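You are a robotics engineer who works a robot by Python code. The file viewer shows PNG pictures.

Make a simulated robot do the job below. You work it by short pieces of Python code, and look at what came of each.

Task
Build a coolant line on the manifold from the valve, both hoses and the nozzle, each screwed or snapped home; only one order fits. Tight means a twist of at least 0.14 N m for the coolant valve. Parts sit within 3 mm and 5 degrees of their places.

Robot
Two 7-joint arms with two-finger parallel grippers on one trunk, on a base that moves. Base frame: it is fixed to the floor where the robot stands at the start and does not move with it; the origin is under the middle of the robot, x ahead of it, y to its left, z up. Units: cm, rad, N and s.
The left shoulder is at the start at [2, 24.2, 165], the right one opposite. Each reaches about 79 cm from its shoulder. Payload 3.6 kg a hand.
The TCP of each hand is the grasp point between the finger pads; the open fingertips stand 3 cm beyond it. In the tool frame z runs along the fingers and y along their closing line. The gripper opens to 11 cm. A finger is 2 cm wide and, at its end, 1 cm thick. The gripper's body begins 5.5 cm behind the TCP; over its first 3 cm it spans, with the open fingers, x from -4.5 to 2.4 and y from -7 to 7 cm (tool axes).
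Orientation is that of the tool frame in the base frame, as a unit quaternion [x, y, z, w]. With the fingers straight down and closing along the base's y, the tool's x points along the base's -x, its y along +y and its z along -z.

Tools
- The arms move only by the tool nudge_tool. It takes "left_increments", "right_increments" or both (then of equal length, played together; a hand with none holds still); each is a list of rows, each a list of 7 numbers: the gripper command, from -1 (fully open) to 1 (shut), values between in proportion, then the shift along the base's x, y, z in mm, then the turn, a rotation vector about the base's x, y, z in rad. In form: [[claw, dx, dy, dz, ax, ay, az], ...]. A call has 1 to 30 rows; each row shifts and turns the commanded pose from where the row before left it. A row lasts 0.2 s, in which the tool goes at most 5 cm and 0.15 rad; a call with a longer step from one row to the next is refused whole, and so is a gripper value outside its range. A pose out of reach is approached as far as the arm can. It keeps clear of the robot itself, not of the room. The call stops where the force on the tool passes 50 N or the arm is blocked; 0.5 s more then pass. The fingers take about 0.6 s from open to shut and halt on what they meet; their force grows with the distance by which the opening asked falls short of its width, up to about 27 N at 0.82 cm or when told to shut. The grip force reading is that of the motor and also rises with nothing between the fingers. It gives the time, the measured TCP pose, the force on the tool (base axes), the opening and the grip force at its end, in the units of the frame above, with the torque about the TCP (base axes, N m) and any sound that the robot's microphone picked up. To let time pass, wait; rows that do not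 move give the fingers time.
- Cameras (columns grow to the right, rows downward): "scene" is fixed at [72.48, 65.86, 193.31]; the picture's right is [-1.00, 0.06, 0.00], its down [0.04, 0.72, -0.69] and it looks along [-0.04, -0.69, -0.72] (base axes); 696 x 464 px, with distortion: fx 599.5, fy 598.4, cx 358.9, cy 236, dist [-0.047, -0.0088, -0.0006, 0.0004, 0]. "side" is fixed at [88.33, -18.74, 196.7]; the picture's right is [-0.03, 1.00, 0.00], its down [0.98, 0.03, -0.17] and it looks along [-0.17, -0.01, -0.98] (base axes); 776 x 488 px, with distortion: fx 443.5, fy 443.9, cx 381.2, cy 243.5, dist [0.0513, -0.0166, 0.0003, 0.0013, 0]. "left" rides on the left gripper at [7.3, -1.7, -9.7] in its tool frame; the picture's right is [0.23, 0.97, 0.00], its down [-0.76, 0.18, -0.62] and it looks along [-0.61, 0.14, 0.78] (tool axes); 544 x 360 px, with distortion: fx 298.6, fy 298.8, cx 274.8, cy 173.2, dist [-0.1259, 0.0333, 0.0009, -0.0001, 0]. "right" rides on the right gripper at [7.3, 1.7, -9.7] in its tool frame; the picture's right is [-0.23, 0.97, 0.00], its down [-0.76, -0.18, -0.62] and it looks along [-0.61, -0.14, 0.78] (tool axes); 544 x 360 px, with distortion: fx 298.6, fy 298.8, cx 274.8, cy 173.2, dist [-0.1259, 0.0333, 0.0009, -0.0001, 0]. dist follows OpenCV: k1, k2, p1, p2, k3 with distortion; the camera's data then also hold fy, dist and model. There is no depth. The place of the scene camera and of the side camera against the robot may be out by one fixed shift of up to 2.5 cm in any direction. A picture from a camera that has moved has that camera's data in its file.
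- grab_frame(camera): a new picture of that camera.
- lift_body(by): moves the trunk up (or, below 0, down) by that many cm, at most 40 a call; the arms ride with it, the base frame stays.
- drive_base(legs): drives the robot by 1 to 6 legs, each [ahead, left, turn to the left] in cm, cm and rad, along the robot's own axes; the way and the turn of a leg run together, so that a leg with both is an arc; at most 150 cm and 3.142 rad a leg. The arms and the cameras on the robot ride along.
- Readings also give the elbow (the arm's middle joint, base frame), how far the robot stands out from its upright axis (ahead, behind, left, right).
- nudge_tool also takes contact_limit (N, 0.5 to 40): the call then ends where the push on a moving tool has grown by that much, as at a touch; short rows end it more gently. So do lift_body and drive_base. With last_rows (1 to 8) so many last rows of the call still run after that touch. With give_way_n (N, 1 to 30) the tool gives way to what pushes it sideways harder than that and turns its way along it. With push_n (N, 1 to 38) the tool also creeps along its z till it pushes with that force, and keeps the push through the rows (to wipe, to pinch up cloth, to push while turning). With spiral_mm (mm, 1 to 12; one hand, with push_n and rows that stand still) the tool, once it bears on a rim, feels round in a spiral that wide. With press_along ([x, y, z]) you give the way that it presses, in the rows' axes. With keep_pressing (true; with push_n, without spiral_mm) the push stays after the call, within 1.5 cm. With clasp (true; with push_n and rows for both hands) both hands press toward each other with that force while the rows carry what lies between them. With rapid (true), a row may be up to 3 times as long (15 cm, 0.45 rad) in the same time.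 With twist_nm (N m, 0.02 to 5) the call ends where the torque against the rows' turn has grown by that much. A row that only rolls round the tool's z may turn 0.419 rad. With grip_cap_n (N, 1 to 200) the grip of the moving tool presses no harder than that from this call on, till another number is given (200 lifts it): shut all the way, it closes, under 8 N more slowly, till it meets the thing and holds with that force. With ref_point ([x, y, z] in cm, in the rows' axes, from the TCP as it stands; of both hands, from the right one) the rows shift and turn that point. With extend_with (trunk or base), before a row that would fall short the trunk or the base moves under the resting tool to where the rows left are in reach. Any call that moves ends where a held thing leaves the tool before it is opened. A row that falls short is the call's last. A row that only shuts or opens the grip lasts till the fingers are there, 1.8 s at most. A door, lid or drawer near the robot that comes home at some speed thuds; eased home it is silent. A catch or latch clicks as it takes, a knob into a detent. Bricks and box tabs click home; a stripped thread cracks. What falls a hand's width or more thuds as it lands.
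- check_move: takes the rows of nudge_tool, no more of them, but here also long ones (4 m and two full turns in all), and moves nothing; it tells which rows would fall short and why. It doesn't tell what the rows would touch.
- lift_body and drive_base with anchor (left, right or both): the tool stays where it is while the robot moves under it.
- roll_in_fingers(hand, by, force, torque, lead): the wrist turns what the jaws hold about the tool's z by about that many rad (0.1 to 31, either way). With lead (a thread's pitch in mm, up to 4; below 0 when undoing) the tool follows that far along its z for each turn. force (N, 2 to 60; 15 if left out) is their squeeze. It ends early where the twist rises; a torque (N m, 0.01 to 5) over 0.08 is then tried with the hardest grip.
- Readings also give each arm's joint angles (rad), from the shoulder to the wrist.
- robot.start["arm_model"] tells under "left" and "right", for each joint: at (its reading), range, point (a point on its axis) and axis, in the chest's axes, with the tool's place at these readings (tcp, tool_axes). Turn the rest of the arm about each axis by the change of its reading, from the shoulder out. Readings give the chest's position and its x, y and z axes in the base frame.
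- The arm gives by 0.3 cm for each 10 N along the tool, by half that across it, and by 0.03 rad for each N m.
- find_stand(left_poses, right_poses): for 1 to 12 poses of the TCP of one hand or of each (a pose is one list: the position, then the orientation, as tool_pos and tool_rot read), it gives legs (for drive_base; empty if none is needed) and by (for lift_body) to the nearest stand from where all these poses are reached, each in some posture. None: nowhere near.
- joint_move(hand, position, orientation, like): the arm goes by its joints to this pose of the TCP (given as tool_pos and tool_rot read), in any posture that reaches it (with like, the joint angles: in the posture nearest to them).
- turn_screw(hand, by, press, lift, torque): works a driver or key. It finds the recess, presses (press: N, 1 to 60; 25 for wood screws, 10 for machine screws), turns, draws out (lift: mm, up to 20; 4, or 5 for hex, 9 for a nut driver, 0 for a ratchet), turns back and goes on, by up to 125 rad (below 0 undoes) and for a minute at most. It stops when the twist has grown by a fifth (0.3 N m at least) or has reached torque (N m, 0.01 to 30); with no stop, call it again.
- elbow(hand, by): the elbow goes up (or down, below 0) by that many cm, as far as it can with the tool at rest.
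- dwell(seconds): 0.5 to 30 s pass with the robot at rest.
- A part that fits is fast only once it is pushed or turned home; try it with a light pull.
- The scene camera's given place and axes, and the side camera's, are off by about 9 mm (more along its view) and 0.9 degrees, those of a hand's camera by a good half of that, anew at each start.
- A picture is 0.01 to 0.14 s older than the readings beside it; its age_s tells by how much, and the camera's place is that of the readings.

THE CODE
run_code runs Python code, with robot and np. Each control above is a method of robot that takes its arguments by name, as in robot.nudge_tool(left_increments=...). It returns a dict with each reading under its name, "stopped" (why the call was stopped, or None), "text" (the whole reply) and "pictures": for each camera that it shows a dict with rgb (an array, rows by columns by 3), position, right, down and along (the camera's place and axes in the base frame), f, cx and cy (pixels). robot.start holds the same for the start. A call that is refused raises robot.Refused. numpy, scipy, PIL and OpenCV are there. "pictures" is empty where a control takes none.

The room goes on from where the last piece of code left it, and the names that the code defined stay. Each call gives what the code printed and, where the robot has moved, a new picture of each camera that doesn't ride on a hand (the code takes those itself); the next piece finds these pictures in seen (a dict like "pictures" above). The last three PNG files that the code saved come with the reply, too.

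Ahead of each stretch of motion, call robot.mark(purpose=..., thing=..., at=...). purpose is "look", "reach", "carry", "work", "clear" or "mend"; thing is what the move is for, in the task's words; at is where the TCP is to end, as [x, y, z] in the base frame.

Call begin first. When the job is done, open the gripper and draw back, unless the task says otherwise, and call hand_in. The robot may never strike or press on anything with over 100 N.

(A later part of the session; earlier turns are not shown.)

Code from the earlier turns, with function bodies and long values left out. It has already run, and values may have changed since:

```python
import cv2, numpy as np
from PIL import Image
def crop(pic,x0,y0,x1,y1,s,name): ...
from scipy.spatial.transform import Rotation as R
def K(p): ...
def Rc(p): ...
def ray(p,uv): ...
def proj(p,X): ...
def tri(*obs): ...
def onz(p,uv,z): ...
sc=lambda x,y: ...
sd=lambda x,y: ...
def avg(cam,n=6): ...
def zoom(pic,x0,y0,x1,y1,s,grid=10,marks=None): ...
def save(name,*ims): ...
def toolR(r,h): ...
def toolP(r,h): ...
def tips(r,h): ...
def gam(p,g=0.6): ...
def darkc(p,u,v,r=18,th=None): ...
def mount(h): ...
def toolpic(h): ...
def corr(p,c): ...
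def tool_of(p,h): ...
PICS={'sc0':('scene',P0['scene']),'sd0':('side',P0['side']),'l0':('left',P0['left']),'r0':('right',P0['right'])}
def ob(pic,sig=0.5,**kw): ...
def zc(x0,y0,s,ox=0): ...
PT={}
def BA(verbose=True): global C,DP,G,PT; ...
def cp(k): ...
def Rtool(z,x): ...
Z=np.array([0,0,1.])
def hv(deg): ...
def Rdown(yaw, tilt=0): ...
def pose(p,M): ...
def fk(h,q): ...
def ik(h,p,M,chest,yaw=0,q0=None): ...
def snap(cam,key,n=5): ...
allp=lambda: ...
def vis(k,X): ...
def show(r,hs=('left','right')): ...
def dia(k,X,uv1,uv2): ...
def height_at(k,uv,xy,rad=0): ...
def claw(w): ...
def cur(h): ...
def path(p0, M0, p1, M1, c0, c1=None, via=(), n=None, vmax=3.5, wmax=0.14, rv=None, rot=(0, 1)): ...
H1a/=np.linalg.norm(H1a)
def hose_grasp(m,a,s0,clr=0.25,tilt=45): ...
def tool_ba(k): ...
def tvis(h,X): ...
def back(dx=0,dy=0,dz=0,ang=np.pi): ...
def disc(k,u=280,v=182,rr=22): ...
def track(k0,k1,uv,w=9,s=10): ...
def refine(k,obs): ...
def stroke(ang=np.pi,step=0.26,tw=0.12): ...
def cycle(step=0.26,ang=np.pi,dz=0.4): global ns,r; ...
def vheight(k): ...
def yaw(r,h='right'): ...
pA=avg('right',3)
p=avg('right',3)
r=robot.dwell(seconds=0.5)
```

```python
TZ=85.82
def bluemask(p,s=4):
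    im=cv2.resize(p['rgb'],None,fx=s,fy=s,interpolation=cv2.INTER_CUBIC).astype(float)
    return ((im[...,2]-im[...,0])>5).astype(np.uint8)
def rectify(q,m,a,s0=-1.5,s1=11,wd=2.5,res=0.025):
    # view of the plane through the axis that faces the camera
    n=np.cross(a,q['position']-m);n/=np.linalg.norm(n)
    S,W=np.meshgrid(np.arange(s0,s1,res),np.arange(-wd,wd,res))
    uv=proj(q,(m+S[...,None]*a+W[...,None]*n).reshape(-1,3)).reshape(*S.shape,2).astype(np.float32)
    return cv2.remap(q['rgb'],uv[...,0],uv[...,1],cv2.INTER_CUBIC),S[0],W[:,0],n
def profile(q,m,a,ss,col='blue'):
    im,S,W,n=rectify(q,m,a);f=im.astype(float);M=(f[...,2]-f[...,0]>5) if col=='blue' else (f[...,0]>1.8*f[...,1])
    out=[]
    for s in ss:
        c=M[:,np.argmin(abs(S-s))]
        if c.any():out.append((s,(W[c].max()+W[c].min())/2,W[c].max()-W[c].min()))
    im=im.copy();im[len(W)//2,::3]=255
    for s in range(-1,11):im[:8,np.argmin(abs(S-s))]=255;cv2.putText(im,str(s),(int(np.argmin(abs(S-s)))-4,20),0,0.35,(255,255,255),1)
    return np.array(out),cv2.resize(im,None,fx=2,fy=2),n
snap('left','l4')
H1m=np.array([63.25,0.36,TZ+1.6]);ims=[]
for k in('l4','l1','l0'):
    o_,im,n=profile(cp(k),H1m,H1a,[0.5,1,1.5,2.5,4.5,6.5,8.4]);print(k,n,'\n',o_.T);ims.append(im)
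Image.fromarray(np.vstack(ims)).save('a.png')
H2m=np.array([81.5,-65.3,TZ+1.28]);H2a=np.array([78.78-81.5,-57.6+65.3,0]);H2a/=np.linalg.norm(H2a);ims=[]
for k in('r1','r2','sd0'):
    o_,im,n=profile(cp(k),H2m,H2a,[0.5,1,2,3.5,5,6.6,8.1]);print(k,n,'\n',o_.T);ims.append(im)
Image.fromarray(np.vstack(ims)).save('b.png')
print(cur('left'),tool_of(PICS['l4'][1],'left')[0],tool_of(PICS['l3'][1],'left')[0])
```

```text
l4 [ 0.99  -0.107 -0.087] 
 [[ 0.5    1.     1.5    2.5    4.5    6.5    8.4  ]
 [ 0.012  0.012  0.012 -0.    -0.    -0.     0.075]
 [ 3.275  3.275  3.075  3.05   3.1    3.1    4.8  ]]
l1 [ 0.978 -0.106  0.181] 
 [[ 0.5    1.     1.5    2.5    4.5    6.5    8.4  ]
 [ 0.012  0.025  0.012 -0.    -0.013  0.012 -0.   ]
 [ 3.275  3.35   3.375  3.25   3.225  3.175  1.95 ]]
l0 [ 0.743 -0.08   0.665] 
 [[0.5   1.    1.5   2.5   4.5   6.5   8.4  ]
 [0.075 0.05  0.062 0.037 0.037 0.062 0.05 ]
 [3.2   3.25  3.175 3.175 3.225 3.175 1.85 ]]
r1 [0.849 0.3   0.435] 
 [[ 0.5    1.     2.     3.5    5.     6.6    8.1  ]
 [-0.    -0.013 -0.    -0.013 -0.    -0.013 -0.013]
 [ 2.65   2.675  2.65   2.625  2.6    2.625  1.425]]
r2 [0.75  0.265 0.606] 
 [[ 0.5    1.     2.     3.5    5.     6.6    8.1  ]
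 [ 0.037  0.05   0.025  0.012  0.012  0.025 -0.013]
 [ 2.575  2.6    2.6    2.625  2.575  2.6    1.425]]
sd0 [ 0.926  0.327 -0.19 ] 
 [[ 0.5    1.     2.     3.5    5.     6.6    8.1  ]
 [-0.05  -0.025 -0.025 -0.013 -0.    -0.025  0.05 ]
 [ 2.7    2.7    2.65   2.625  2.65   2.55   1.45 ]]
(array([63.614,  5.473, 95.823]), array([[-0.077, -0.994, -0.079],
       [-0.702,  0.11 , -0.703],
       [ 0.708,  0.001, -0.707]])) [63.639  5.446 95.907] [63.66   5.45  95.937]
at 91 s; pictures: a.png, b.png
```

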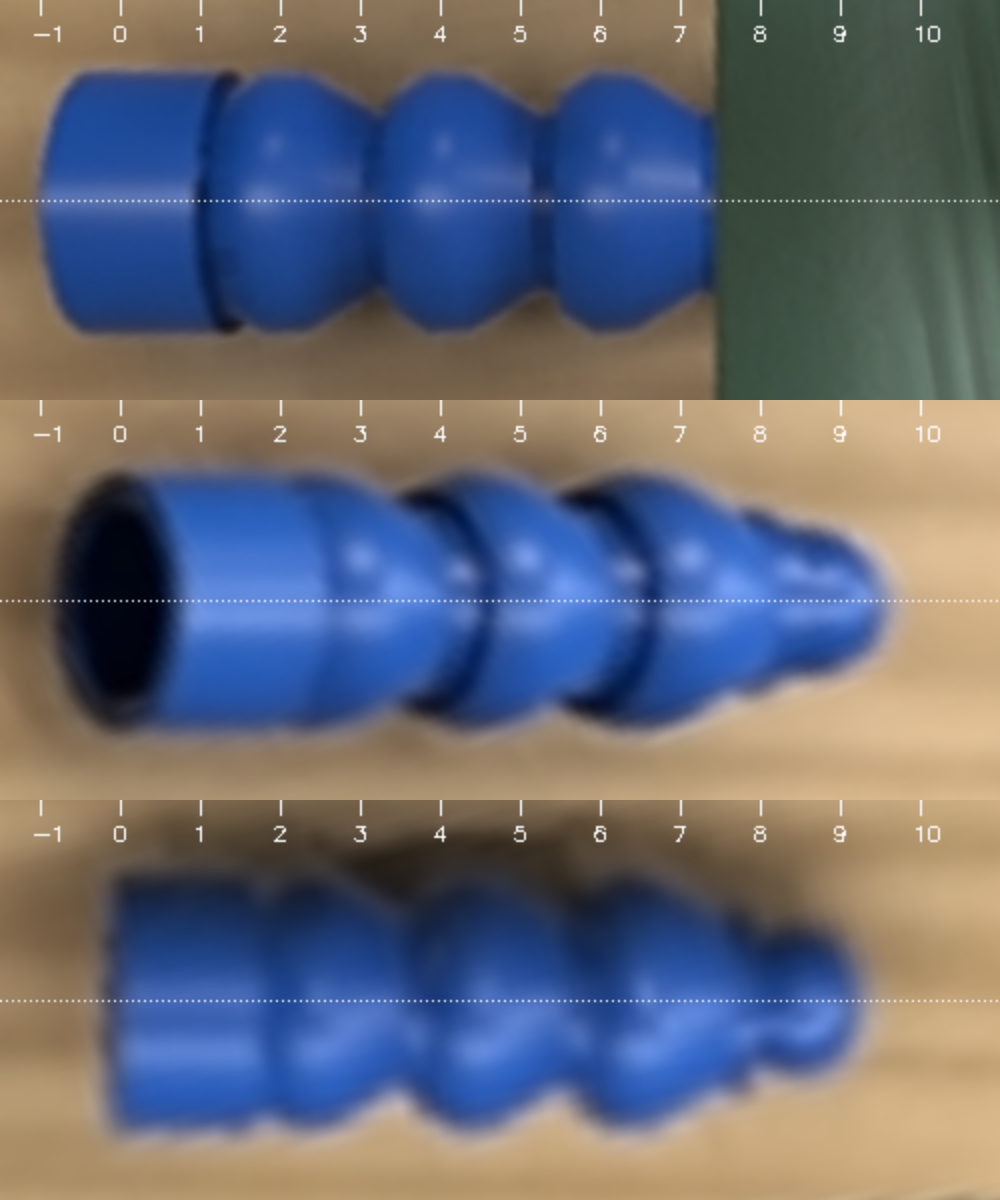

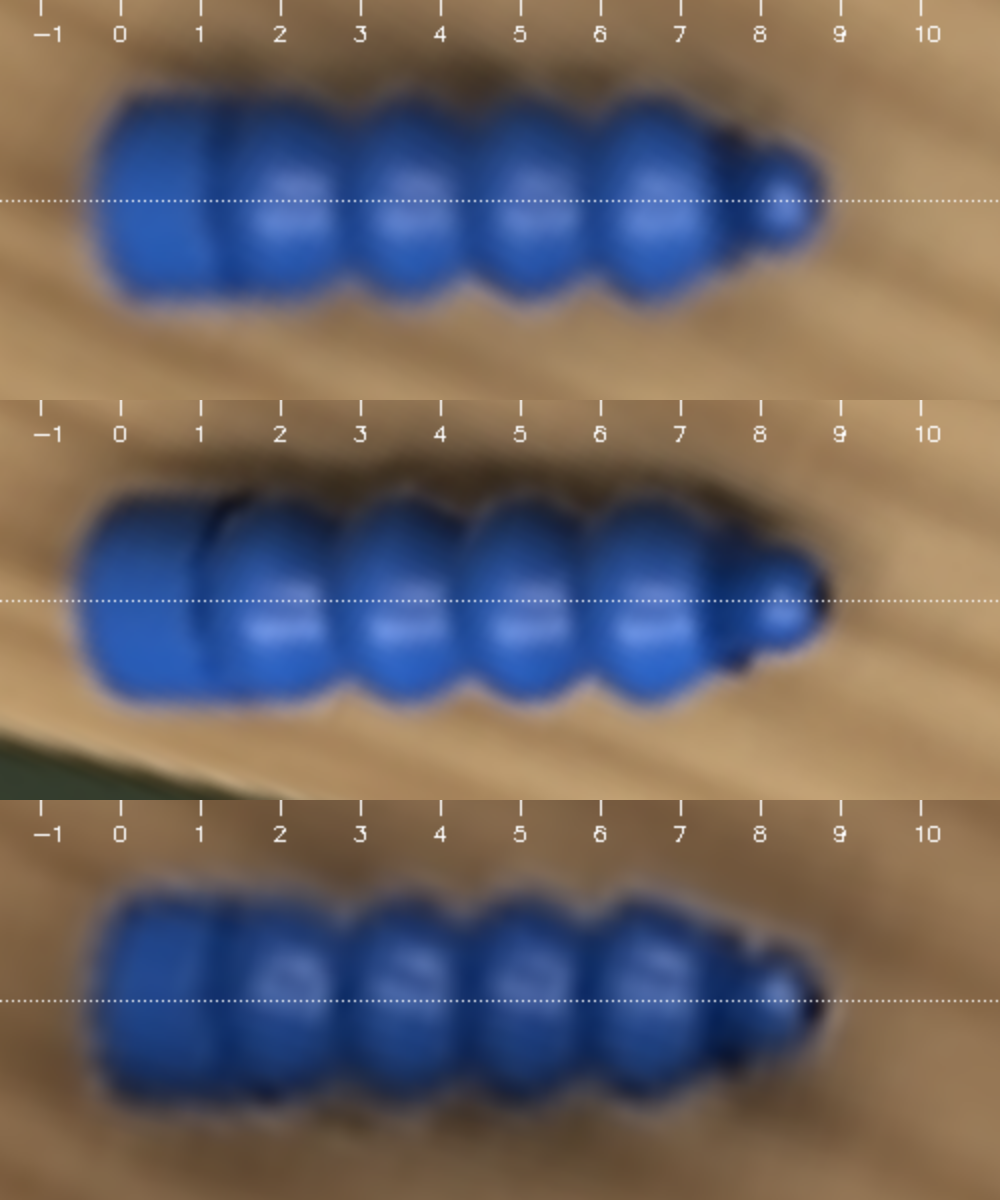

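```python
H1m4=H1m-0.3*H1a
gL,ML=hose_grasp(H1m4,H1a,2.1,clr=0.3);gR,MR=hose_grasp(H2m,H2a,1.9,clr=0.25);print(gL,gR)
pl,Ml=cur('left');pr,Mr=cur('right')
o5=claw(5.5)
rows1=[[o5,0,0,0,0,0,0],[o5,0,0,10,0,0,0],[o5,0,0,22,0,0,0],[o5,0,-2,24,0,0,0]]
p1=pr+[0,-0.2,5.6]
rowsR=path(p1,Mr,gR+1.5*H2a+[0,0,6],MR,o5,via=[p1+[0,-3,5],gR+[-2,5,14]])
n=len(rowsR)
rowsL=path(pl,Ml,gL+[0,0,0.8],ML,claw(6),n=n)
print(n,robot.check_move(left_increments=[[claw(6),0,0,0,0,0,0]]*4+rowsL+[[claw(6),0,0,-8,0,0,0]],right_increments=rows1+rowsR+[[o5,*map(float,-15*H2a[:2]),-60,0,0,0]])['text'])
```

```text
[63.596  3.556 88.948] [ 80.396 -62.175  88.898]
22 every row is in reach
at 91 s; pictures: scene, side
```

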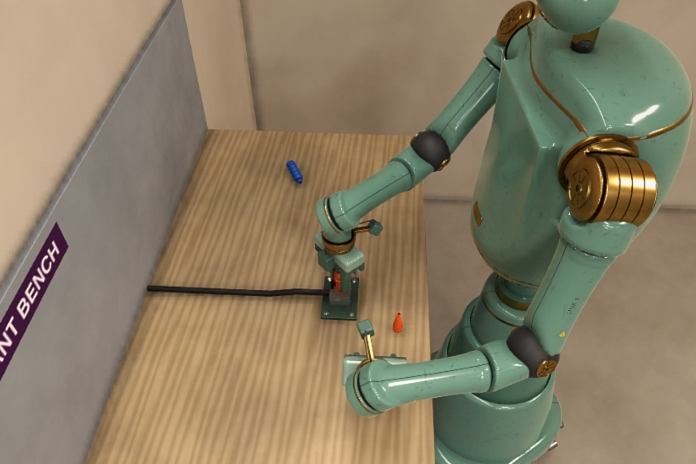

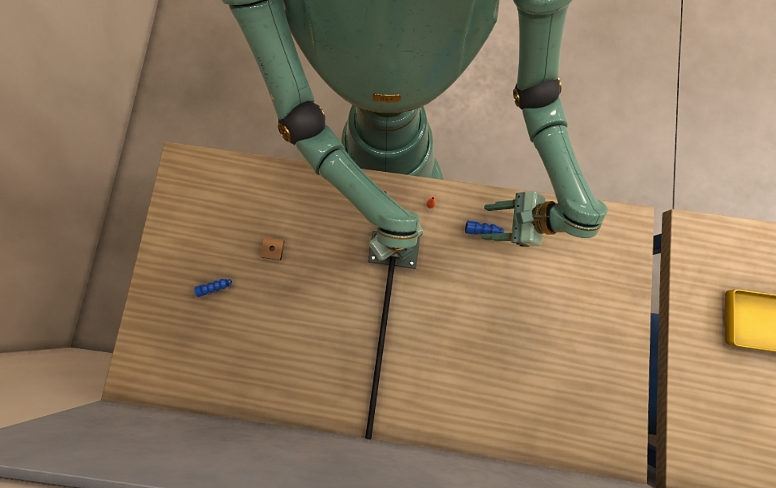

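```python
robot.mark(purpose='clear',thing='coolant valve',at=list(map(float,p1)))
r=robot.nudge_tool(right_increments=rows1,grip_cap_n=200);print(r['stopped'],r['right_tool_pos'],r['right_width'])
snap('right','r13')
assert r['stopped'] is None
robot.mark(purpose='reach',thing='wide hose',at=list(map(float,gL)))
r=robot.nudge_tool(left_increments=rowsL,right_increments=rowsR);show(r)
snap('left','l5');snap('right','r14')
save('a.png',zoom(PICS['l5'][1],150,20,400,240,3,grid=20),zoom(PICS['r14'][1],150,20,400,240,3,grid=20))
o1,im1,n=profile(cp('l5'),H1m4,H1a,[0.5,1,1.5,2.4,4.4]);o2,im2,n=profile(cp('r14'),H2m,H2a,[0.5,1,2,3.5,5]);print(o1.T,o2.T)
Image.fromarray(np.vstack([im1,im2])).save('b.png')
s=avg('scene');save('c.png',zoom(s,310,255,370,325,10),zoom(PICS['r13'][1],180,0,380,175,4,grid=20))
print(cur('left')[0],cur('right')[0])
```

```text
None [69.35, -17.47, 99.33] 5.45
time_s: 97.3
left_tool_pos: [63.74, 3.51, 89.53]
left_tool_rot: [-0.616, 0.688, -0.256, -0.286]
left_wrist_force: [0.5, -0.1, 0.4]
left_wrist_torque: [0.0, -0.01, 0.06]
left_width: 5.97
left_grip_force: 0.0
left_joint angles: [0.194, 0.166, 0.23, 1.377, 1.714, -2.295, 2.15]
left_elbow: [37.05, 9.86, 106.02]
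right_tool_pos: [79.95, -60.72, 94.82]
right_tool_rot: [0.751, -0.54, 0.312, 0.218]
right_wrist_force: [0.5, 0.3, 0.1]
right_wrist_torque: [0.01, 0.0, 0.01]
right_width: 5.45
right_grip_force: 0.0
right_joint angles: [0.951, 0.59, -1.335, 1.133, 0.913, -1.763, -0.616]
right_elbow: [51.5, -59.68, 119.5]
left joints allow a turn about the tool's z of: [5.061, -0.873]
right joints allow a turn about the tool's z of: [4.712, -2.443]
chest position: [27.54, -20.37, 135.91]
[[ 0.5    1.     1.5    2.4    4.4  ]
 [-0.05  -0.05  -0.05  -0.05  -0.063]
 [ 3.25   3.25   3.25   3.25   3.225]] [[0.5   1.    2.    3.5   5.   ]
 [0.075 0.087 0.075 0.062 0.05 ]
 [2.65  2.675 2.6   2.625 2.6  ]]
[63.745  3.586 89.591] [ 79.979 -60.671  94.888]
at 97 s; pictures: scene, side, a.png, b.png, c.png
```

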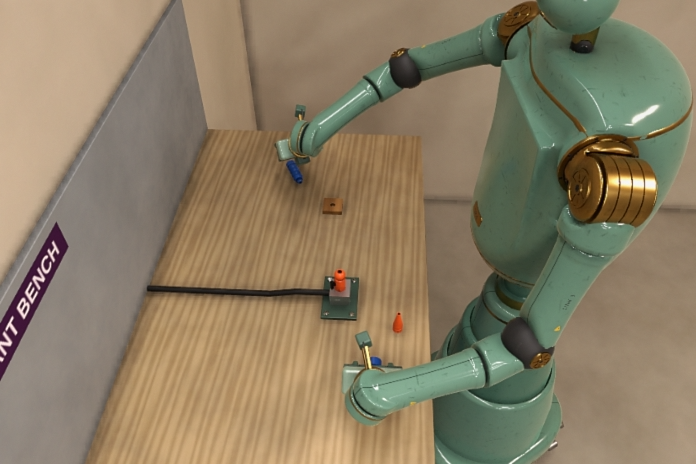

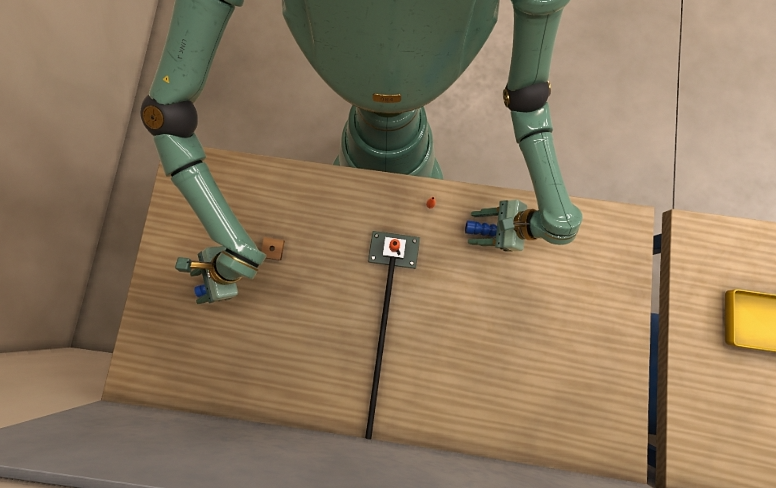

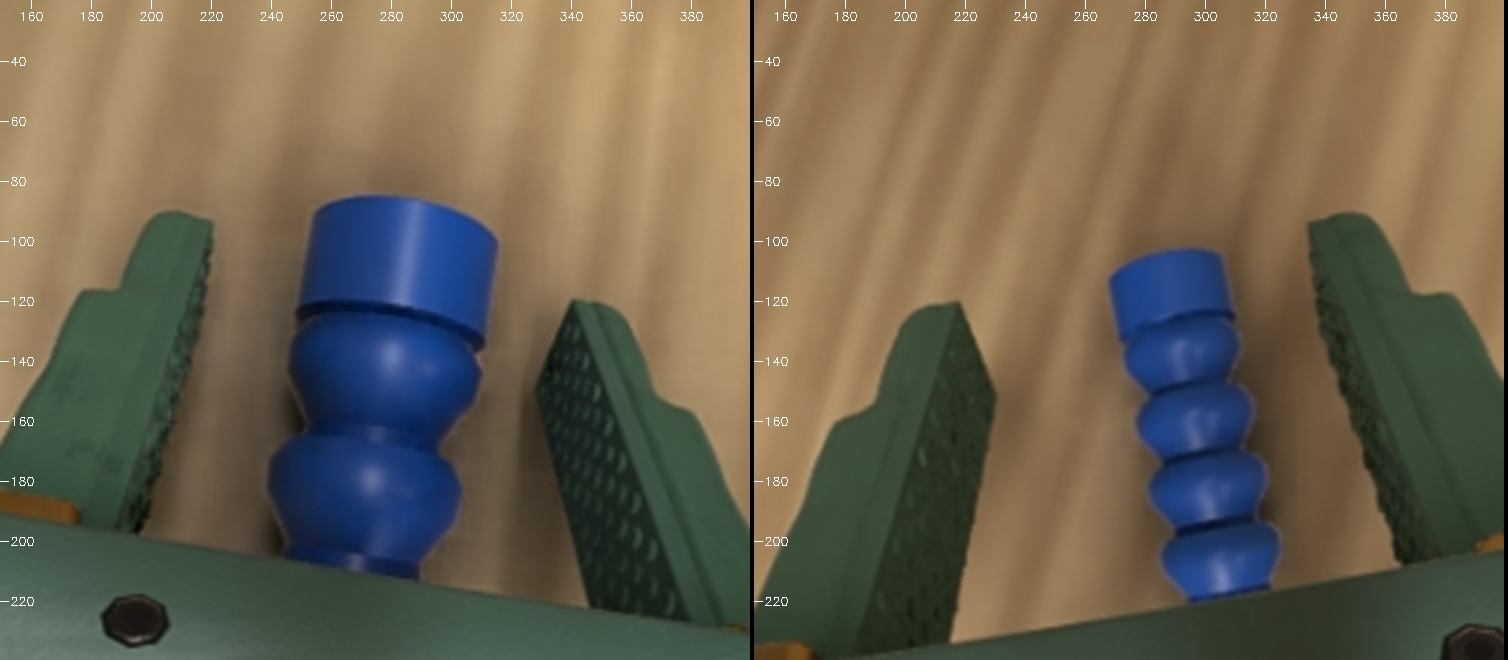

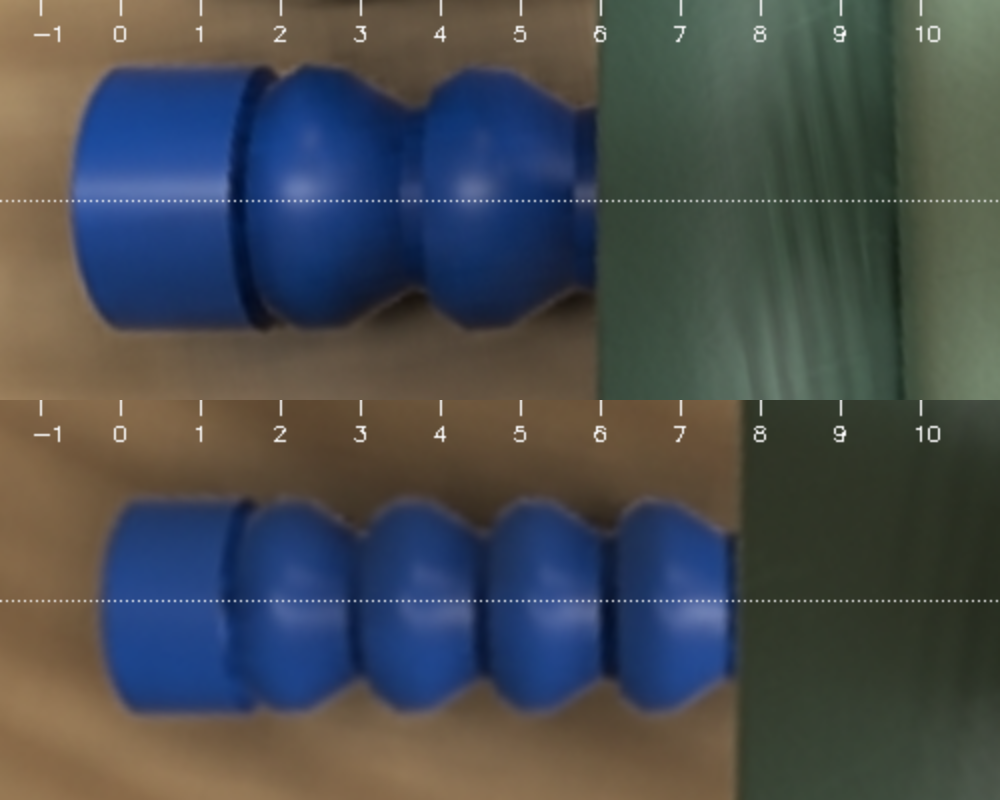

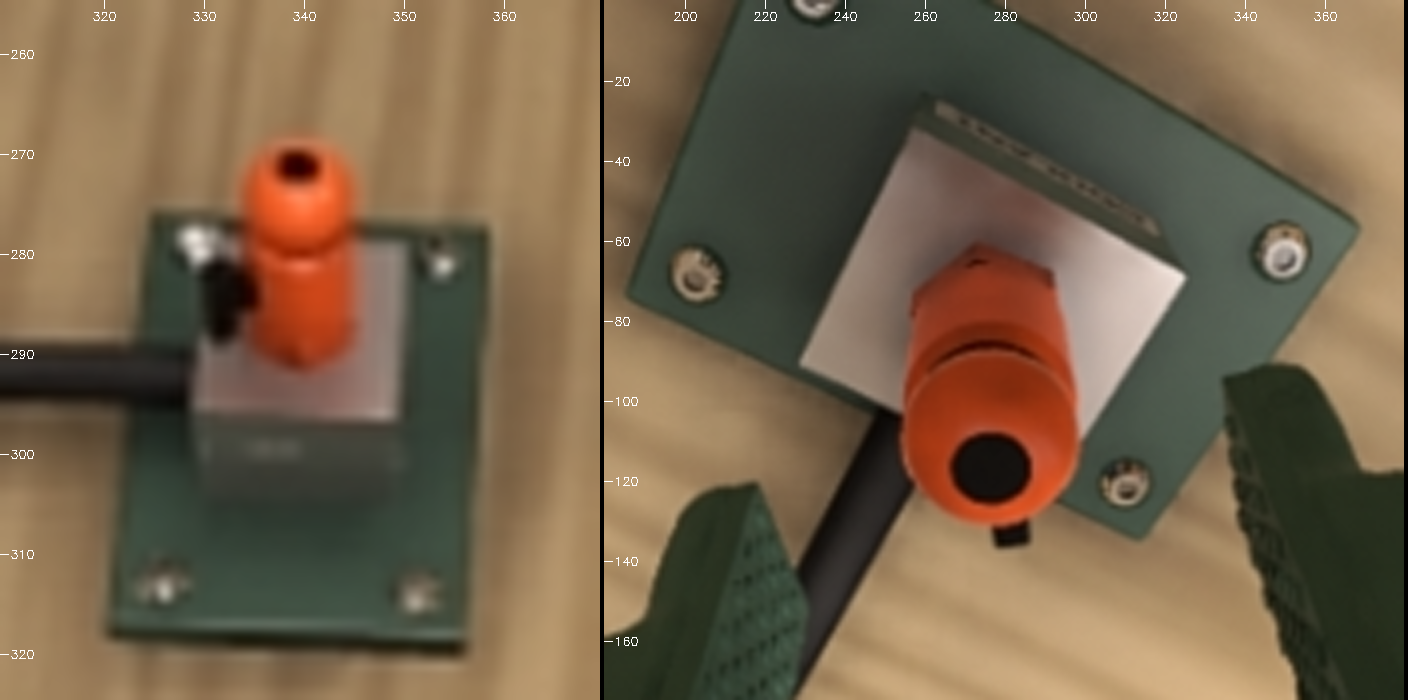

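```python
pl=tool_of(PICS['l5'][1],'left')[0];d=(gL+[-0.05,0,0]-pl)*10;d[1]=0;print(d)
r=robot.nudge_tool(left_increments=[[claw(5.2),*map(float,d*0.6),0,0,0],[claw(4.4),*map(float,d*0.4),0,0,0]]);show(r,['left'])
snap('left','l6')
r=robot.nudge_tool(left_increments=[[1,0,0,0,0,0,0]]*2);show(r,['left'])
snap('left','l7')
save('a.png',zoom(PICS['l6'][1],180,60,380,240,3.5,grid=20),zoom(PICS['l7'][1],180,60,380,240,3.5,grid=20))
o1,im1,n=profile(cp('l6'),H1m4,H1a,[0.5,1,1.5,2.4,4.4]);o2,im2,n=profile(cp('l7'),H1m4,H1a,[0.5,1,1.5,2.4,4.4]);print(o1.T,o2.T)
Image.fromarray(np.vstack([im1,im2])).save('b.png')
print(tool_of(PICS['l6'][1],'left')[0],tool_of(PICS['l7'][1],'left')[0])
```

```text
[-2.043  0.    -7.032]
time_s: 98.0
left_tool_pos: [63.51, 3.51, 88.95]
left_tool_rot: [-0.618, 0.687, -0.256, -0.286]
left_wrist_force: [0.2, 0.4, 0.0]
left_wrist_torque: [0.03, 0.01, 0.01]
left_width: 4.35
left_grip_force: 0.1
left_joint angles: [0.192, 0.159, 0.236, 1.356, 1.688, -2.274, 2.115]
left_elbow: [37.2, 9.67, 105.67]
left joints allow a turn about the tool's z of: [5.061, -0.873]
chest position: [27.54, -20.38, 135.91]
time_s: 98.8
left_tool_pos: [63.51, 3.5, 89.0]
left_tool_rot: [-0.618, 0.687, -0.256, -0.286]
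left_wrist_force: [-1.4, -0.2, 1.1]
left_mean force: [0.32, -0.02, 0.25]
left_wrist_torque: [0.05, 0.01, 0.0]
left_width: 3.14
left_grip_force: 27.1
left_joint angles: [0.19, 0.159, 0.236, 1.36, 1.689, -2.274, 2.117]
left_elbow: [37.05, 9.42, 106.05]
left joints allow a turn about the tool's z of: [5.061, -0.873]
chest position: [27.53, -20.38, 135.92]
[[ 0.5    1.     1.5    2.4    4.4  ]
 [-0.075 -0.063 -0.1   -0.475 -0.075]
 [ 3.25   3.275  4.7    4.05   3.2  ]] [[ 0.5    1.     1.5    2.4    4.4  ]
 [-0.138 -0.188 -0.25  -0.488 -0.55 ]
 [ 3.275  4.375  4.5    3.875  3.75 ]]
[63.511  3.562 88.873] [63.502  3.562 88.923]
at 99 s; pictures: scene, side, a.png, b.png
```

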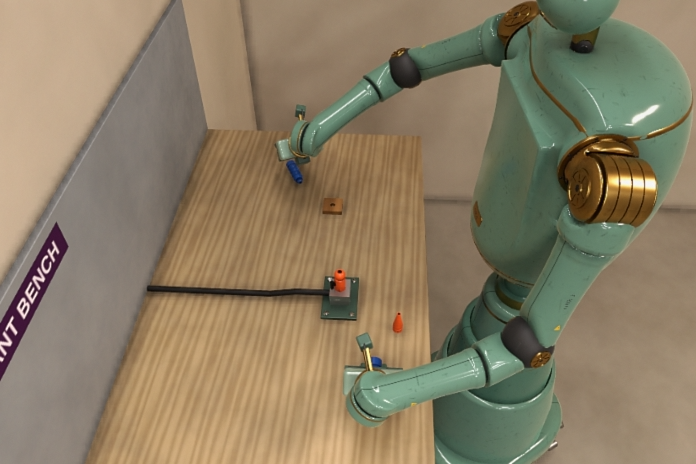

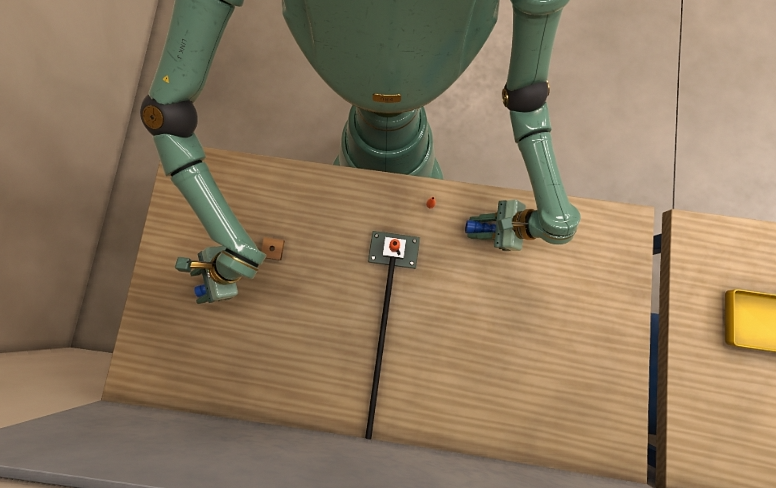

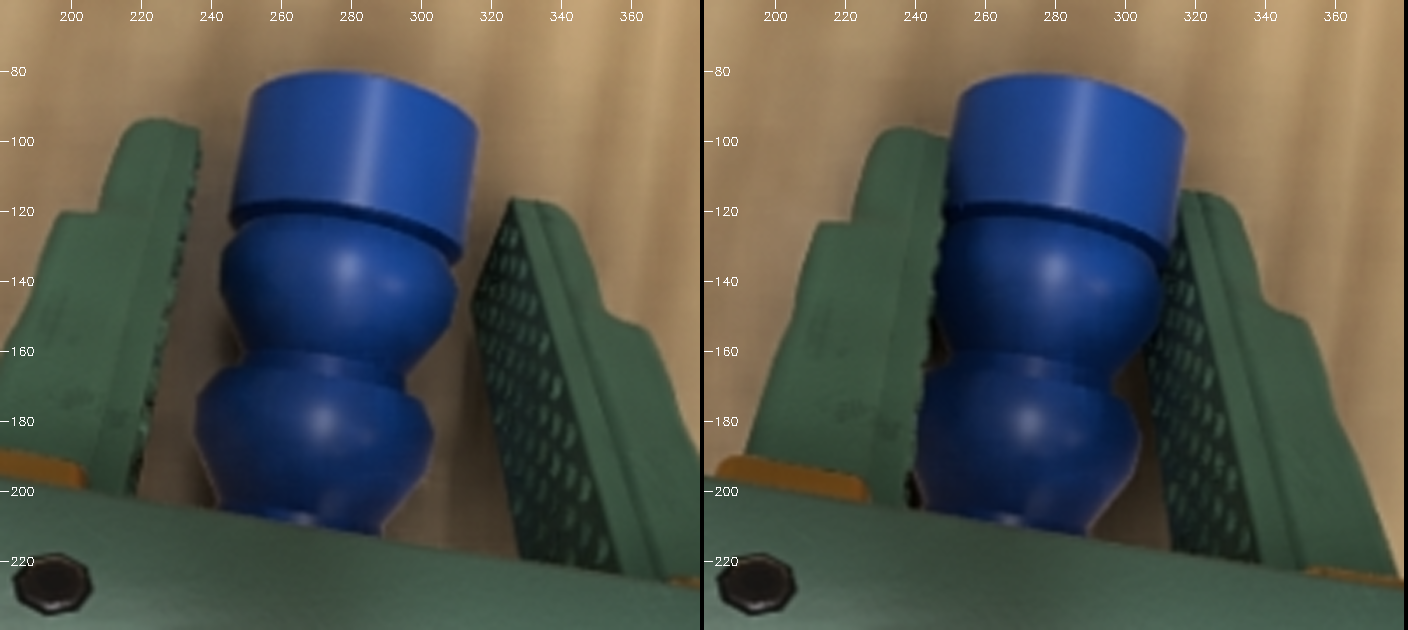

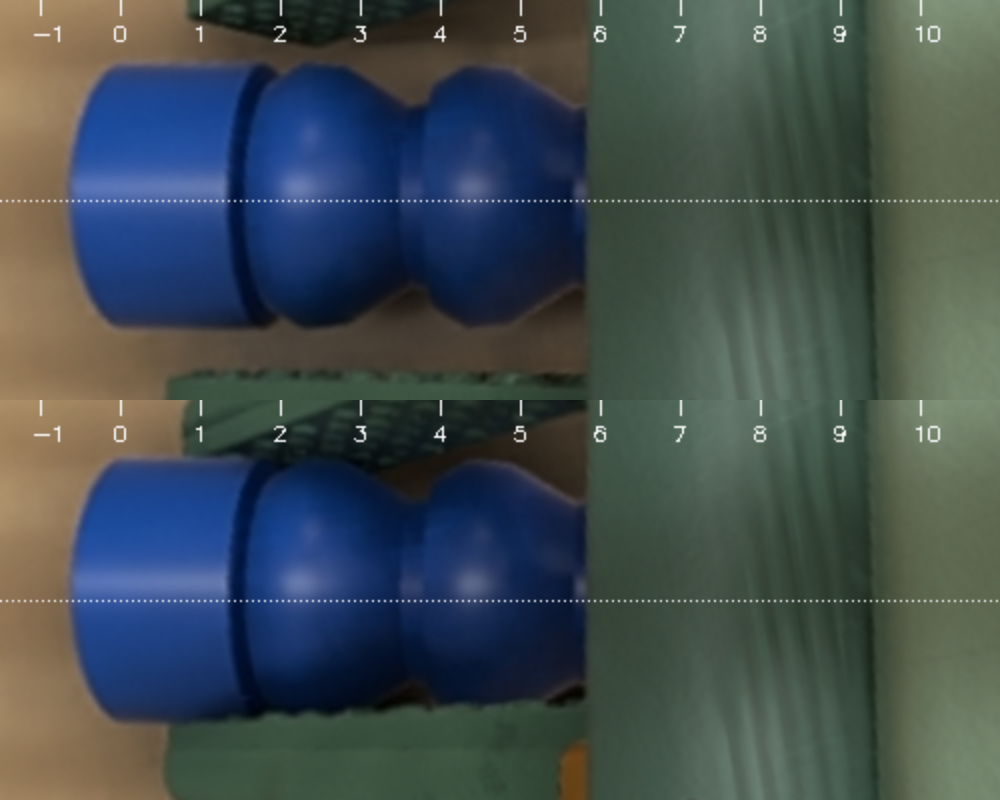

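```python
pl,Ml=cur('left')
m1t=Ml.T@(H1m4+[0,0,0.02]-pl);m1t[1]=0;a1t=Ml.T@H1a;a1t[1]=0;a1t/=np.linalg.norm(a1t);print(m1t,a1t)
AX=np.r_[PT['hole'][:2],0]
def upright(yawd,at):
    M=Rdown(yawd,45);v=M@at;ax=np.cross(v,Z);return R.from_rotvec(ax).as_matrix()@M
def body_pts(h,w=4):
    s=1 if h=='right' else -1
    P_=[[x,y,z] for x in(-2.4,0,2.4) for y in np.linspace(-7,7,8) for z in(-5.5,-8.5,-11)]+[[-4.8,y,z] for y in(-2,0,2) for z in(-5.5,-8.5,-11)]
    P_+=[[7.3+x,s*1.7+y,-9.7+z] for x in(-1.5,1,3) for y in(-2,0,2) for z in(-3,-1,1.5)]
    P_+=[[x,sy*(w/2+t),z] for x in(-1,1) for sy in(-1,1) for t in(0,1.2) for z in(3,1,-1,-3)]
    return np.array(P_,float)
def clearance(h,p,M,rows,obst,extra=(),w=4):
    B=np.vstack([body_pts(h,w),*extra]);out={k:99 for k in list(obst)+['table']};p=p.copy()
    for x in rows:
        p=p+np.array(x[1:4])/10;M=R.from_rotvec(x[4:]).as_matrix()@M;W=p+B@M.T
        out['table']=min(out['table'],W[:,2].min()-TZ)
        for k,(c,rad,top) in obst.items():
            dr=np.maximum(np.linalg.norm(W[:,:2]-c[:2],axis=1)-rad,0);dz=np.maximum(W[:,2]-top,0);out[k]=min(out[k],np.hypot(dr,dz).min())
    return {k:round(float(v),1) for k,v in out.items()}
def cyl(m,a,L,rad):
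    u=np.cross(a,[0,1,0.]);u/=np.linalg.norm(u);v=np.cross(a,u)
    return np.array([m+a*s+rad*(np.cos(t)*u+np.sin(t)*v) for s in np.linspace(0,L,5) for t in np.linspace(0,6.28,9)])
for yw in(-15,-25,-35):
    M1=upright(yw,a1t);t1=AX+[0,0,96.4]-M1@m1t
    rows=path(pl,Ml,t1,M1,1,via=[pl+[0,0,14],t1+[-1,3,6]],rot=(0.08,0.97))
    print(yw,t1,len(rows),clearance('left',pl,Ml,rows,{'noz':(PT['ntop'],1.1,91.3),'valve':(AX,1.3,95.3)},[cyl(m1t,a1t,9.3,1.6)]))
    print(robot.check_move(left_increments=rows+[[1,0,0,-40,0,0,0]])['text'])
```

```text
[1.379 0.    3.539] [-0.706  0.    -0.708]
-15 [ 67.927 -17.164  99.88 ] 20 {'noz': 8.0, 'valve': 1.1, 'table': 0.3}
every row is in reach
-25 [ 68.018 -16.915  99.88 ] 21 {'noz': 7.3, 'valve': 1.1, 'table': 0.3}
every row is in reach
-35 [ 68.15  -16.685  99.88 ] 22 {'noz': 7.1, 'valve': 1.1, 'table': 0.3}
every row is in reach
at 99 s; pictures: scene, side
```

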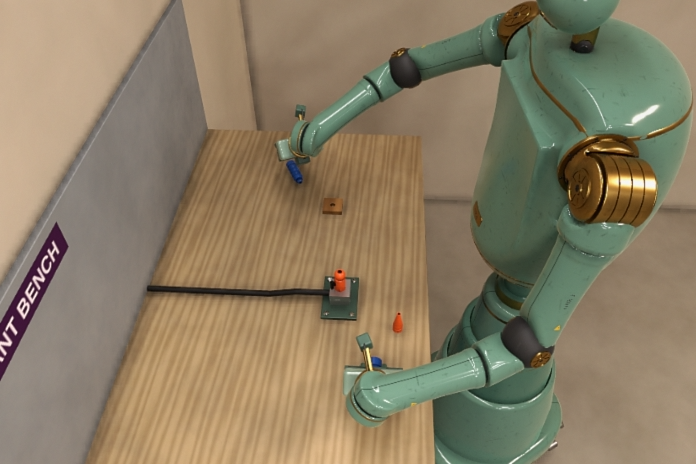

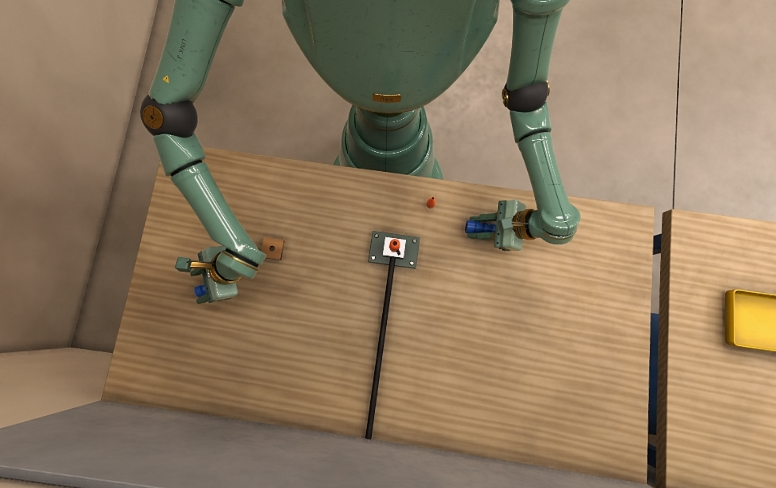

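```python
M1=upright(-18,a1t);t1=AX+[0,0,96.4]-M1@m1t
rows=path(pl,Ml,t1,M1,1,via=[pl+[0,0,14],t1+[-1,3,6]],rot=(0.08,0.97))
robot.mark(purpose='carry',thing='wide hose',at=list(map(float,t1)))
r=robot.nudge_tool(left_increments=rows);show(r,['left'])
snap('left','l8');pl,Ml=cur('left');print(pl,t1,Ml@a1t)
def ring(c,a,rad,n=24):
    u=np.cross(a,[0.3,1,0.]);u/=np.linalg.norm(u);v=np.cross(a,u);return np.array([c+rad*(np.cos(t)*u+np.sin(t)*v) for t in np.linspace(0,6.283,n,endpoint=False)])
save('a.png',zoom(PICS['l8'][1],170,0,400,220,4.5,grid=20,marks=np.vstack([vis('l8',[AX+[0,0,z] for z in np.arange(89.83,101,0.5)]),tvis('left',ring(m1t,a1t,1.62))])))
s=avg('scene');sd_=avg('side');L=[AX+[0,0,z] for z in np.arange(89.83,108,1)]
save('c.png',zoom(s,310,220,380,320,8,marks=proj(cp('sc0'),L)),zoom(sd_,360,210,430,275,10,marks=proj(cp('sd0'),AX+[0,0,105.6])))
```

```text
time_s: 103.4
left_tool_pos: [67.82, -17.03, 99.69]
left_tool_rot: [0.144, 0.913, -0.063, 0.377]
left_wrist_force: [-0.1, 0.9, -0.1]
left_wrist_torque: [0.01, 0.01, 0.0]
left_width: 3.14
left_grip_force: 27.1
left_joint angles: [0.297, 0.293, -0.904, 1.981, 0.351, -1.511, 1.143]
left_elbow: [39.4, 10.66, 106.87]
left joints allow a turn about the tool's z of: [5.76, -1.222]
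chest position: [27.54, -20.39, 135.91]
[ 67.855 -17.063  99.763] [ 67.95  -17.088  99.88 ] [0.    0.007 1.   ]
at 103 s; pictures: scene, side, a.png, c.png
```

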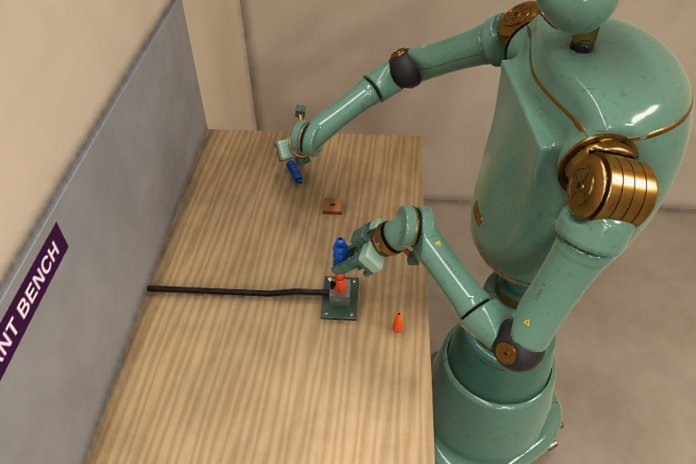

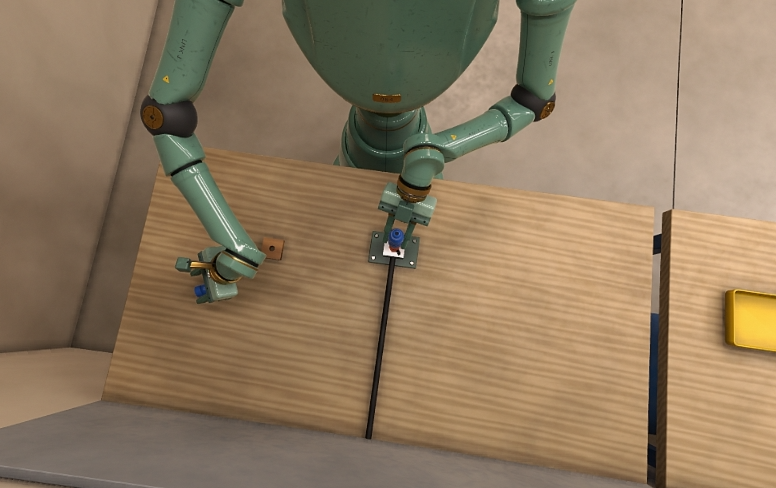

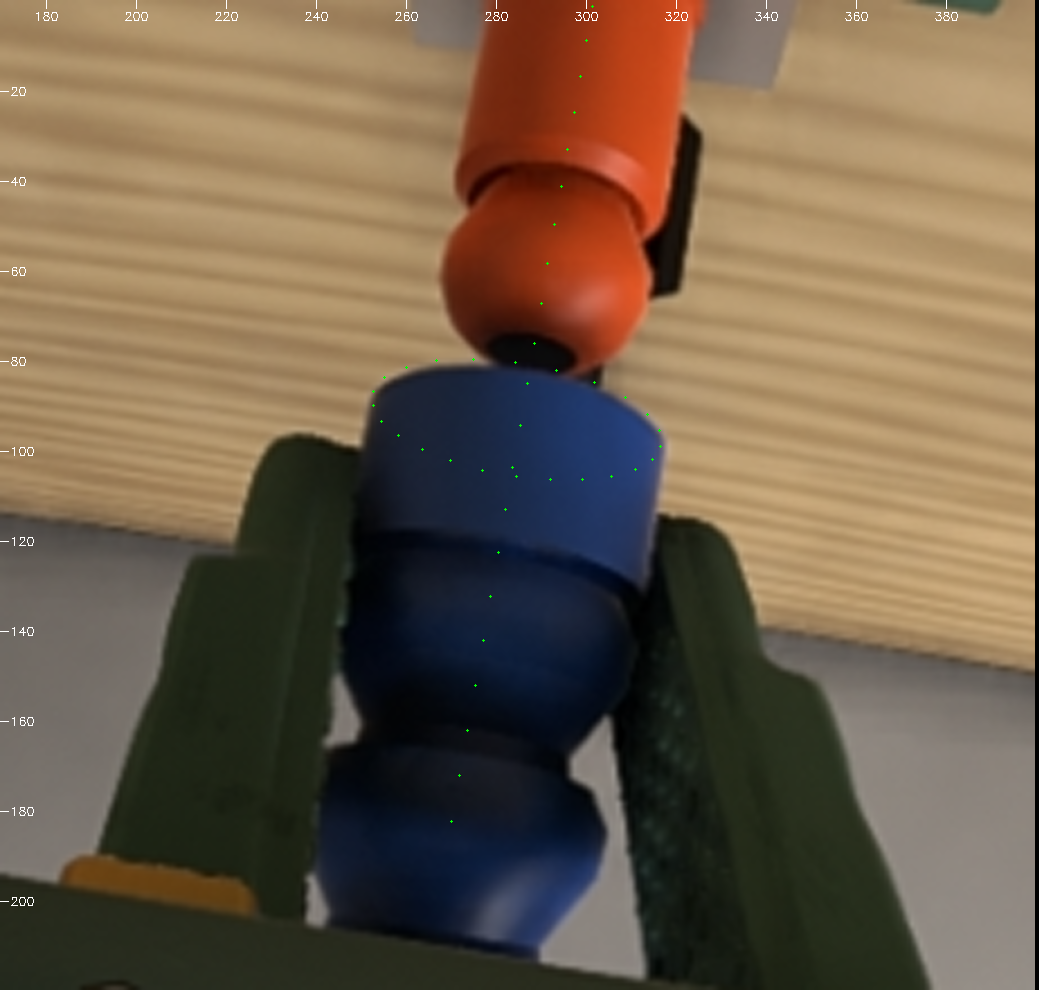

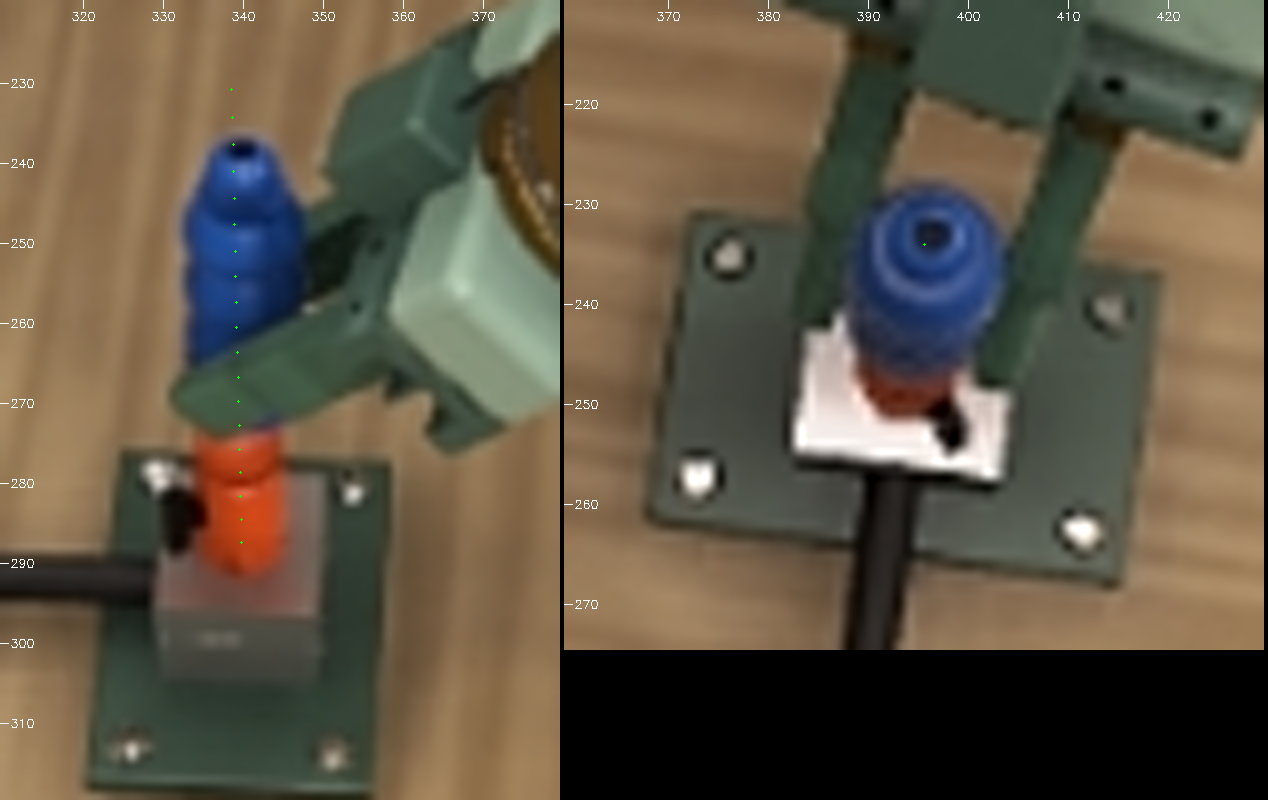

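```python
robot.mark(purpose='carry',thing='wide hose',at=[68.0,-17.1,97.5])
rows=[[1,1.0,-0.4,-3,0.004,0,0],[1,0.6,-0.3,-4,0.003,0,0],[1,0,0,-4,0,0,0],[1,0,0,-3,0,0,0]]+[[1,0,0,-2,0,0,0]]*8
r=robot.nudge_tool(left_increments=rows,contact_limit=5);show(r,['left'])
def look(h,k,mt,at,rad,name='a.png'):
    snap(h,k);p_,M_=cur(h);print('tcp',p_,'mouth',p_+M_@mt,'axis',M_@at)
    s=avg('scene',3);L=[AX+[0,0,z] for z in np.arange(89.83,118,1)]
    save(name,zoom(gam(PICS[k][1],0.75),180,0,380,220,4,grid=20,marks=np.vstack([vis(k,[AX+[0,0,z] for z in np.arange(90,118,0.5)]),tvis(h,ring(mt,at,rad))])),zoom(s,310,195,380,320,7,marks=proj(cp('sc0'),L)))
look('left','l9',m1t,a1t,1.62)
```

```text
time_s: 106.6
left_tool_pos: [68.01, -17.16, 97.01]
left_tool_rot: [0.145, 0.912, -0.06, 0.38]
left_wrist_force: [0.3, 0.6, 2.4]
left_wrist_torque: [-0.03, 0.0, 0.0]
left_width: 3.14
left_grip_force: 26.9
left_joint angles: [0.288, 0.3, -0.932, 1.901, 0.278, -1.407, 1.138]
left_elbow: [38.9, 10.72, 106.46]
left joints allow a turn about the tool's z of: [5.76, -1.222]
chest position: [27.52, -20.38, 135.91]
stopped in row 12 (left hand): the force on the tool changed by as much as was asked; the commanded pose now lies on the row's line, as far along as the tool got
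tcp [ 68.06  -17.127  97.02 ] mouth [ 69.527 -17.6    93.549] axis [-0.006  0.001  1.   ]
at 107 s; pictures: scene, side, a.png
```

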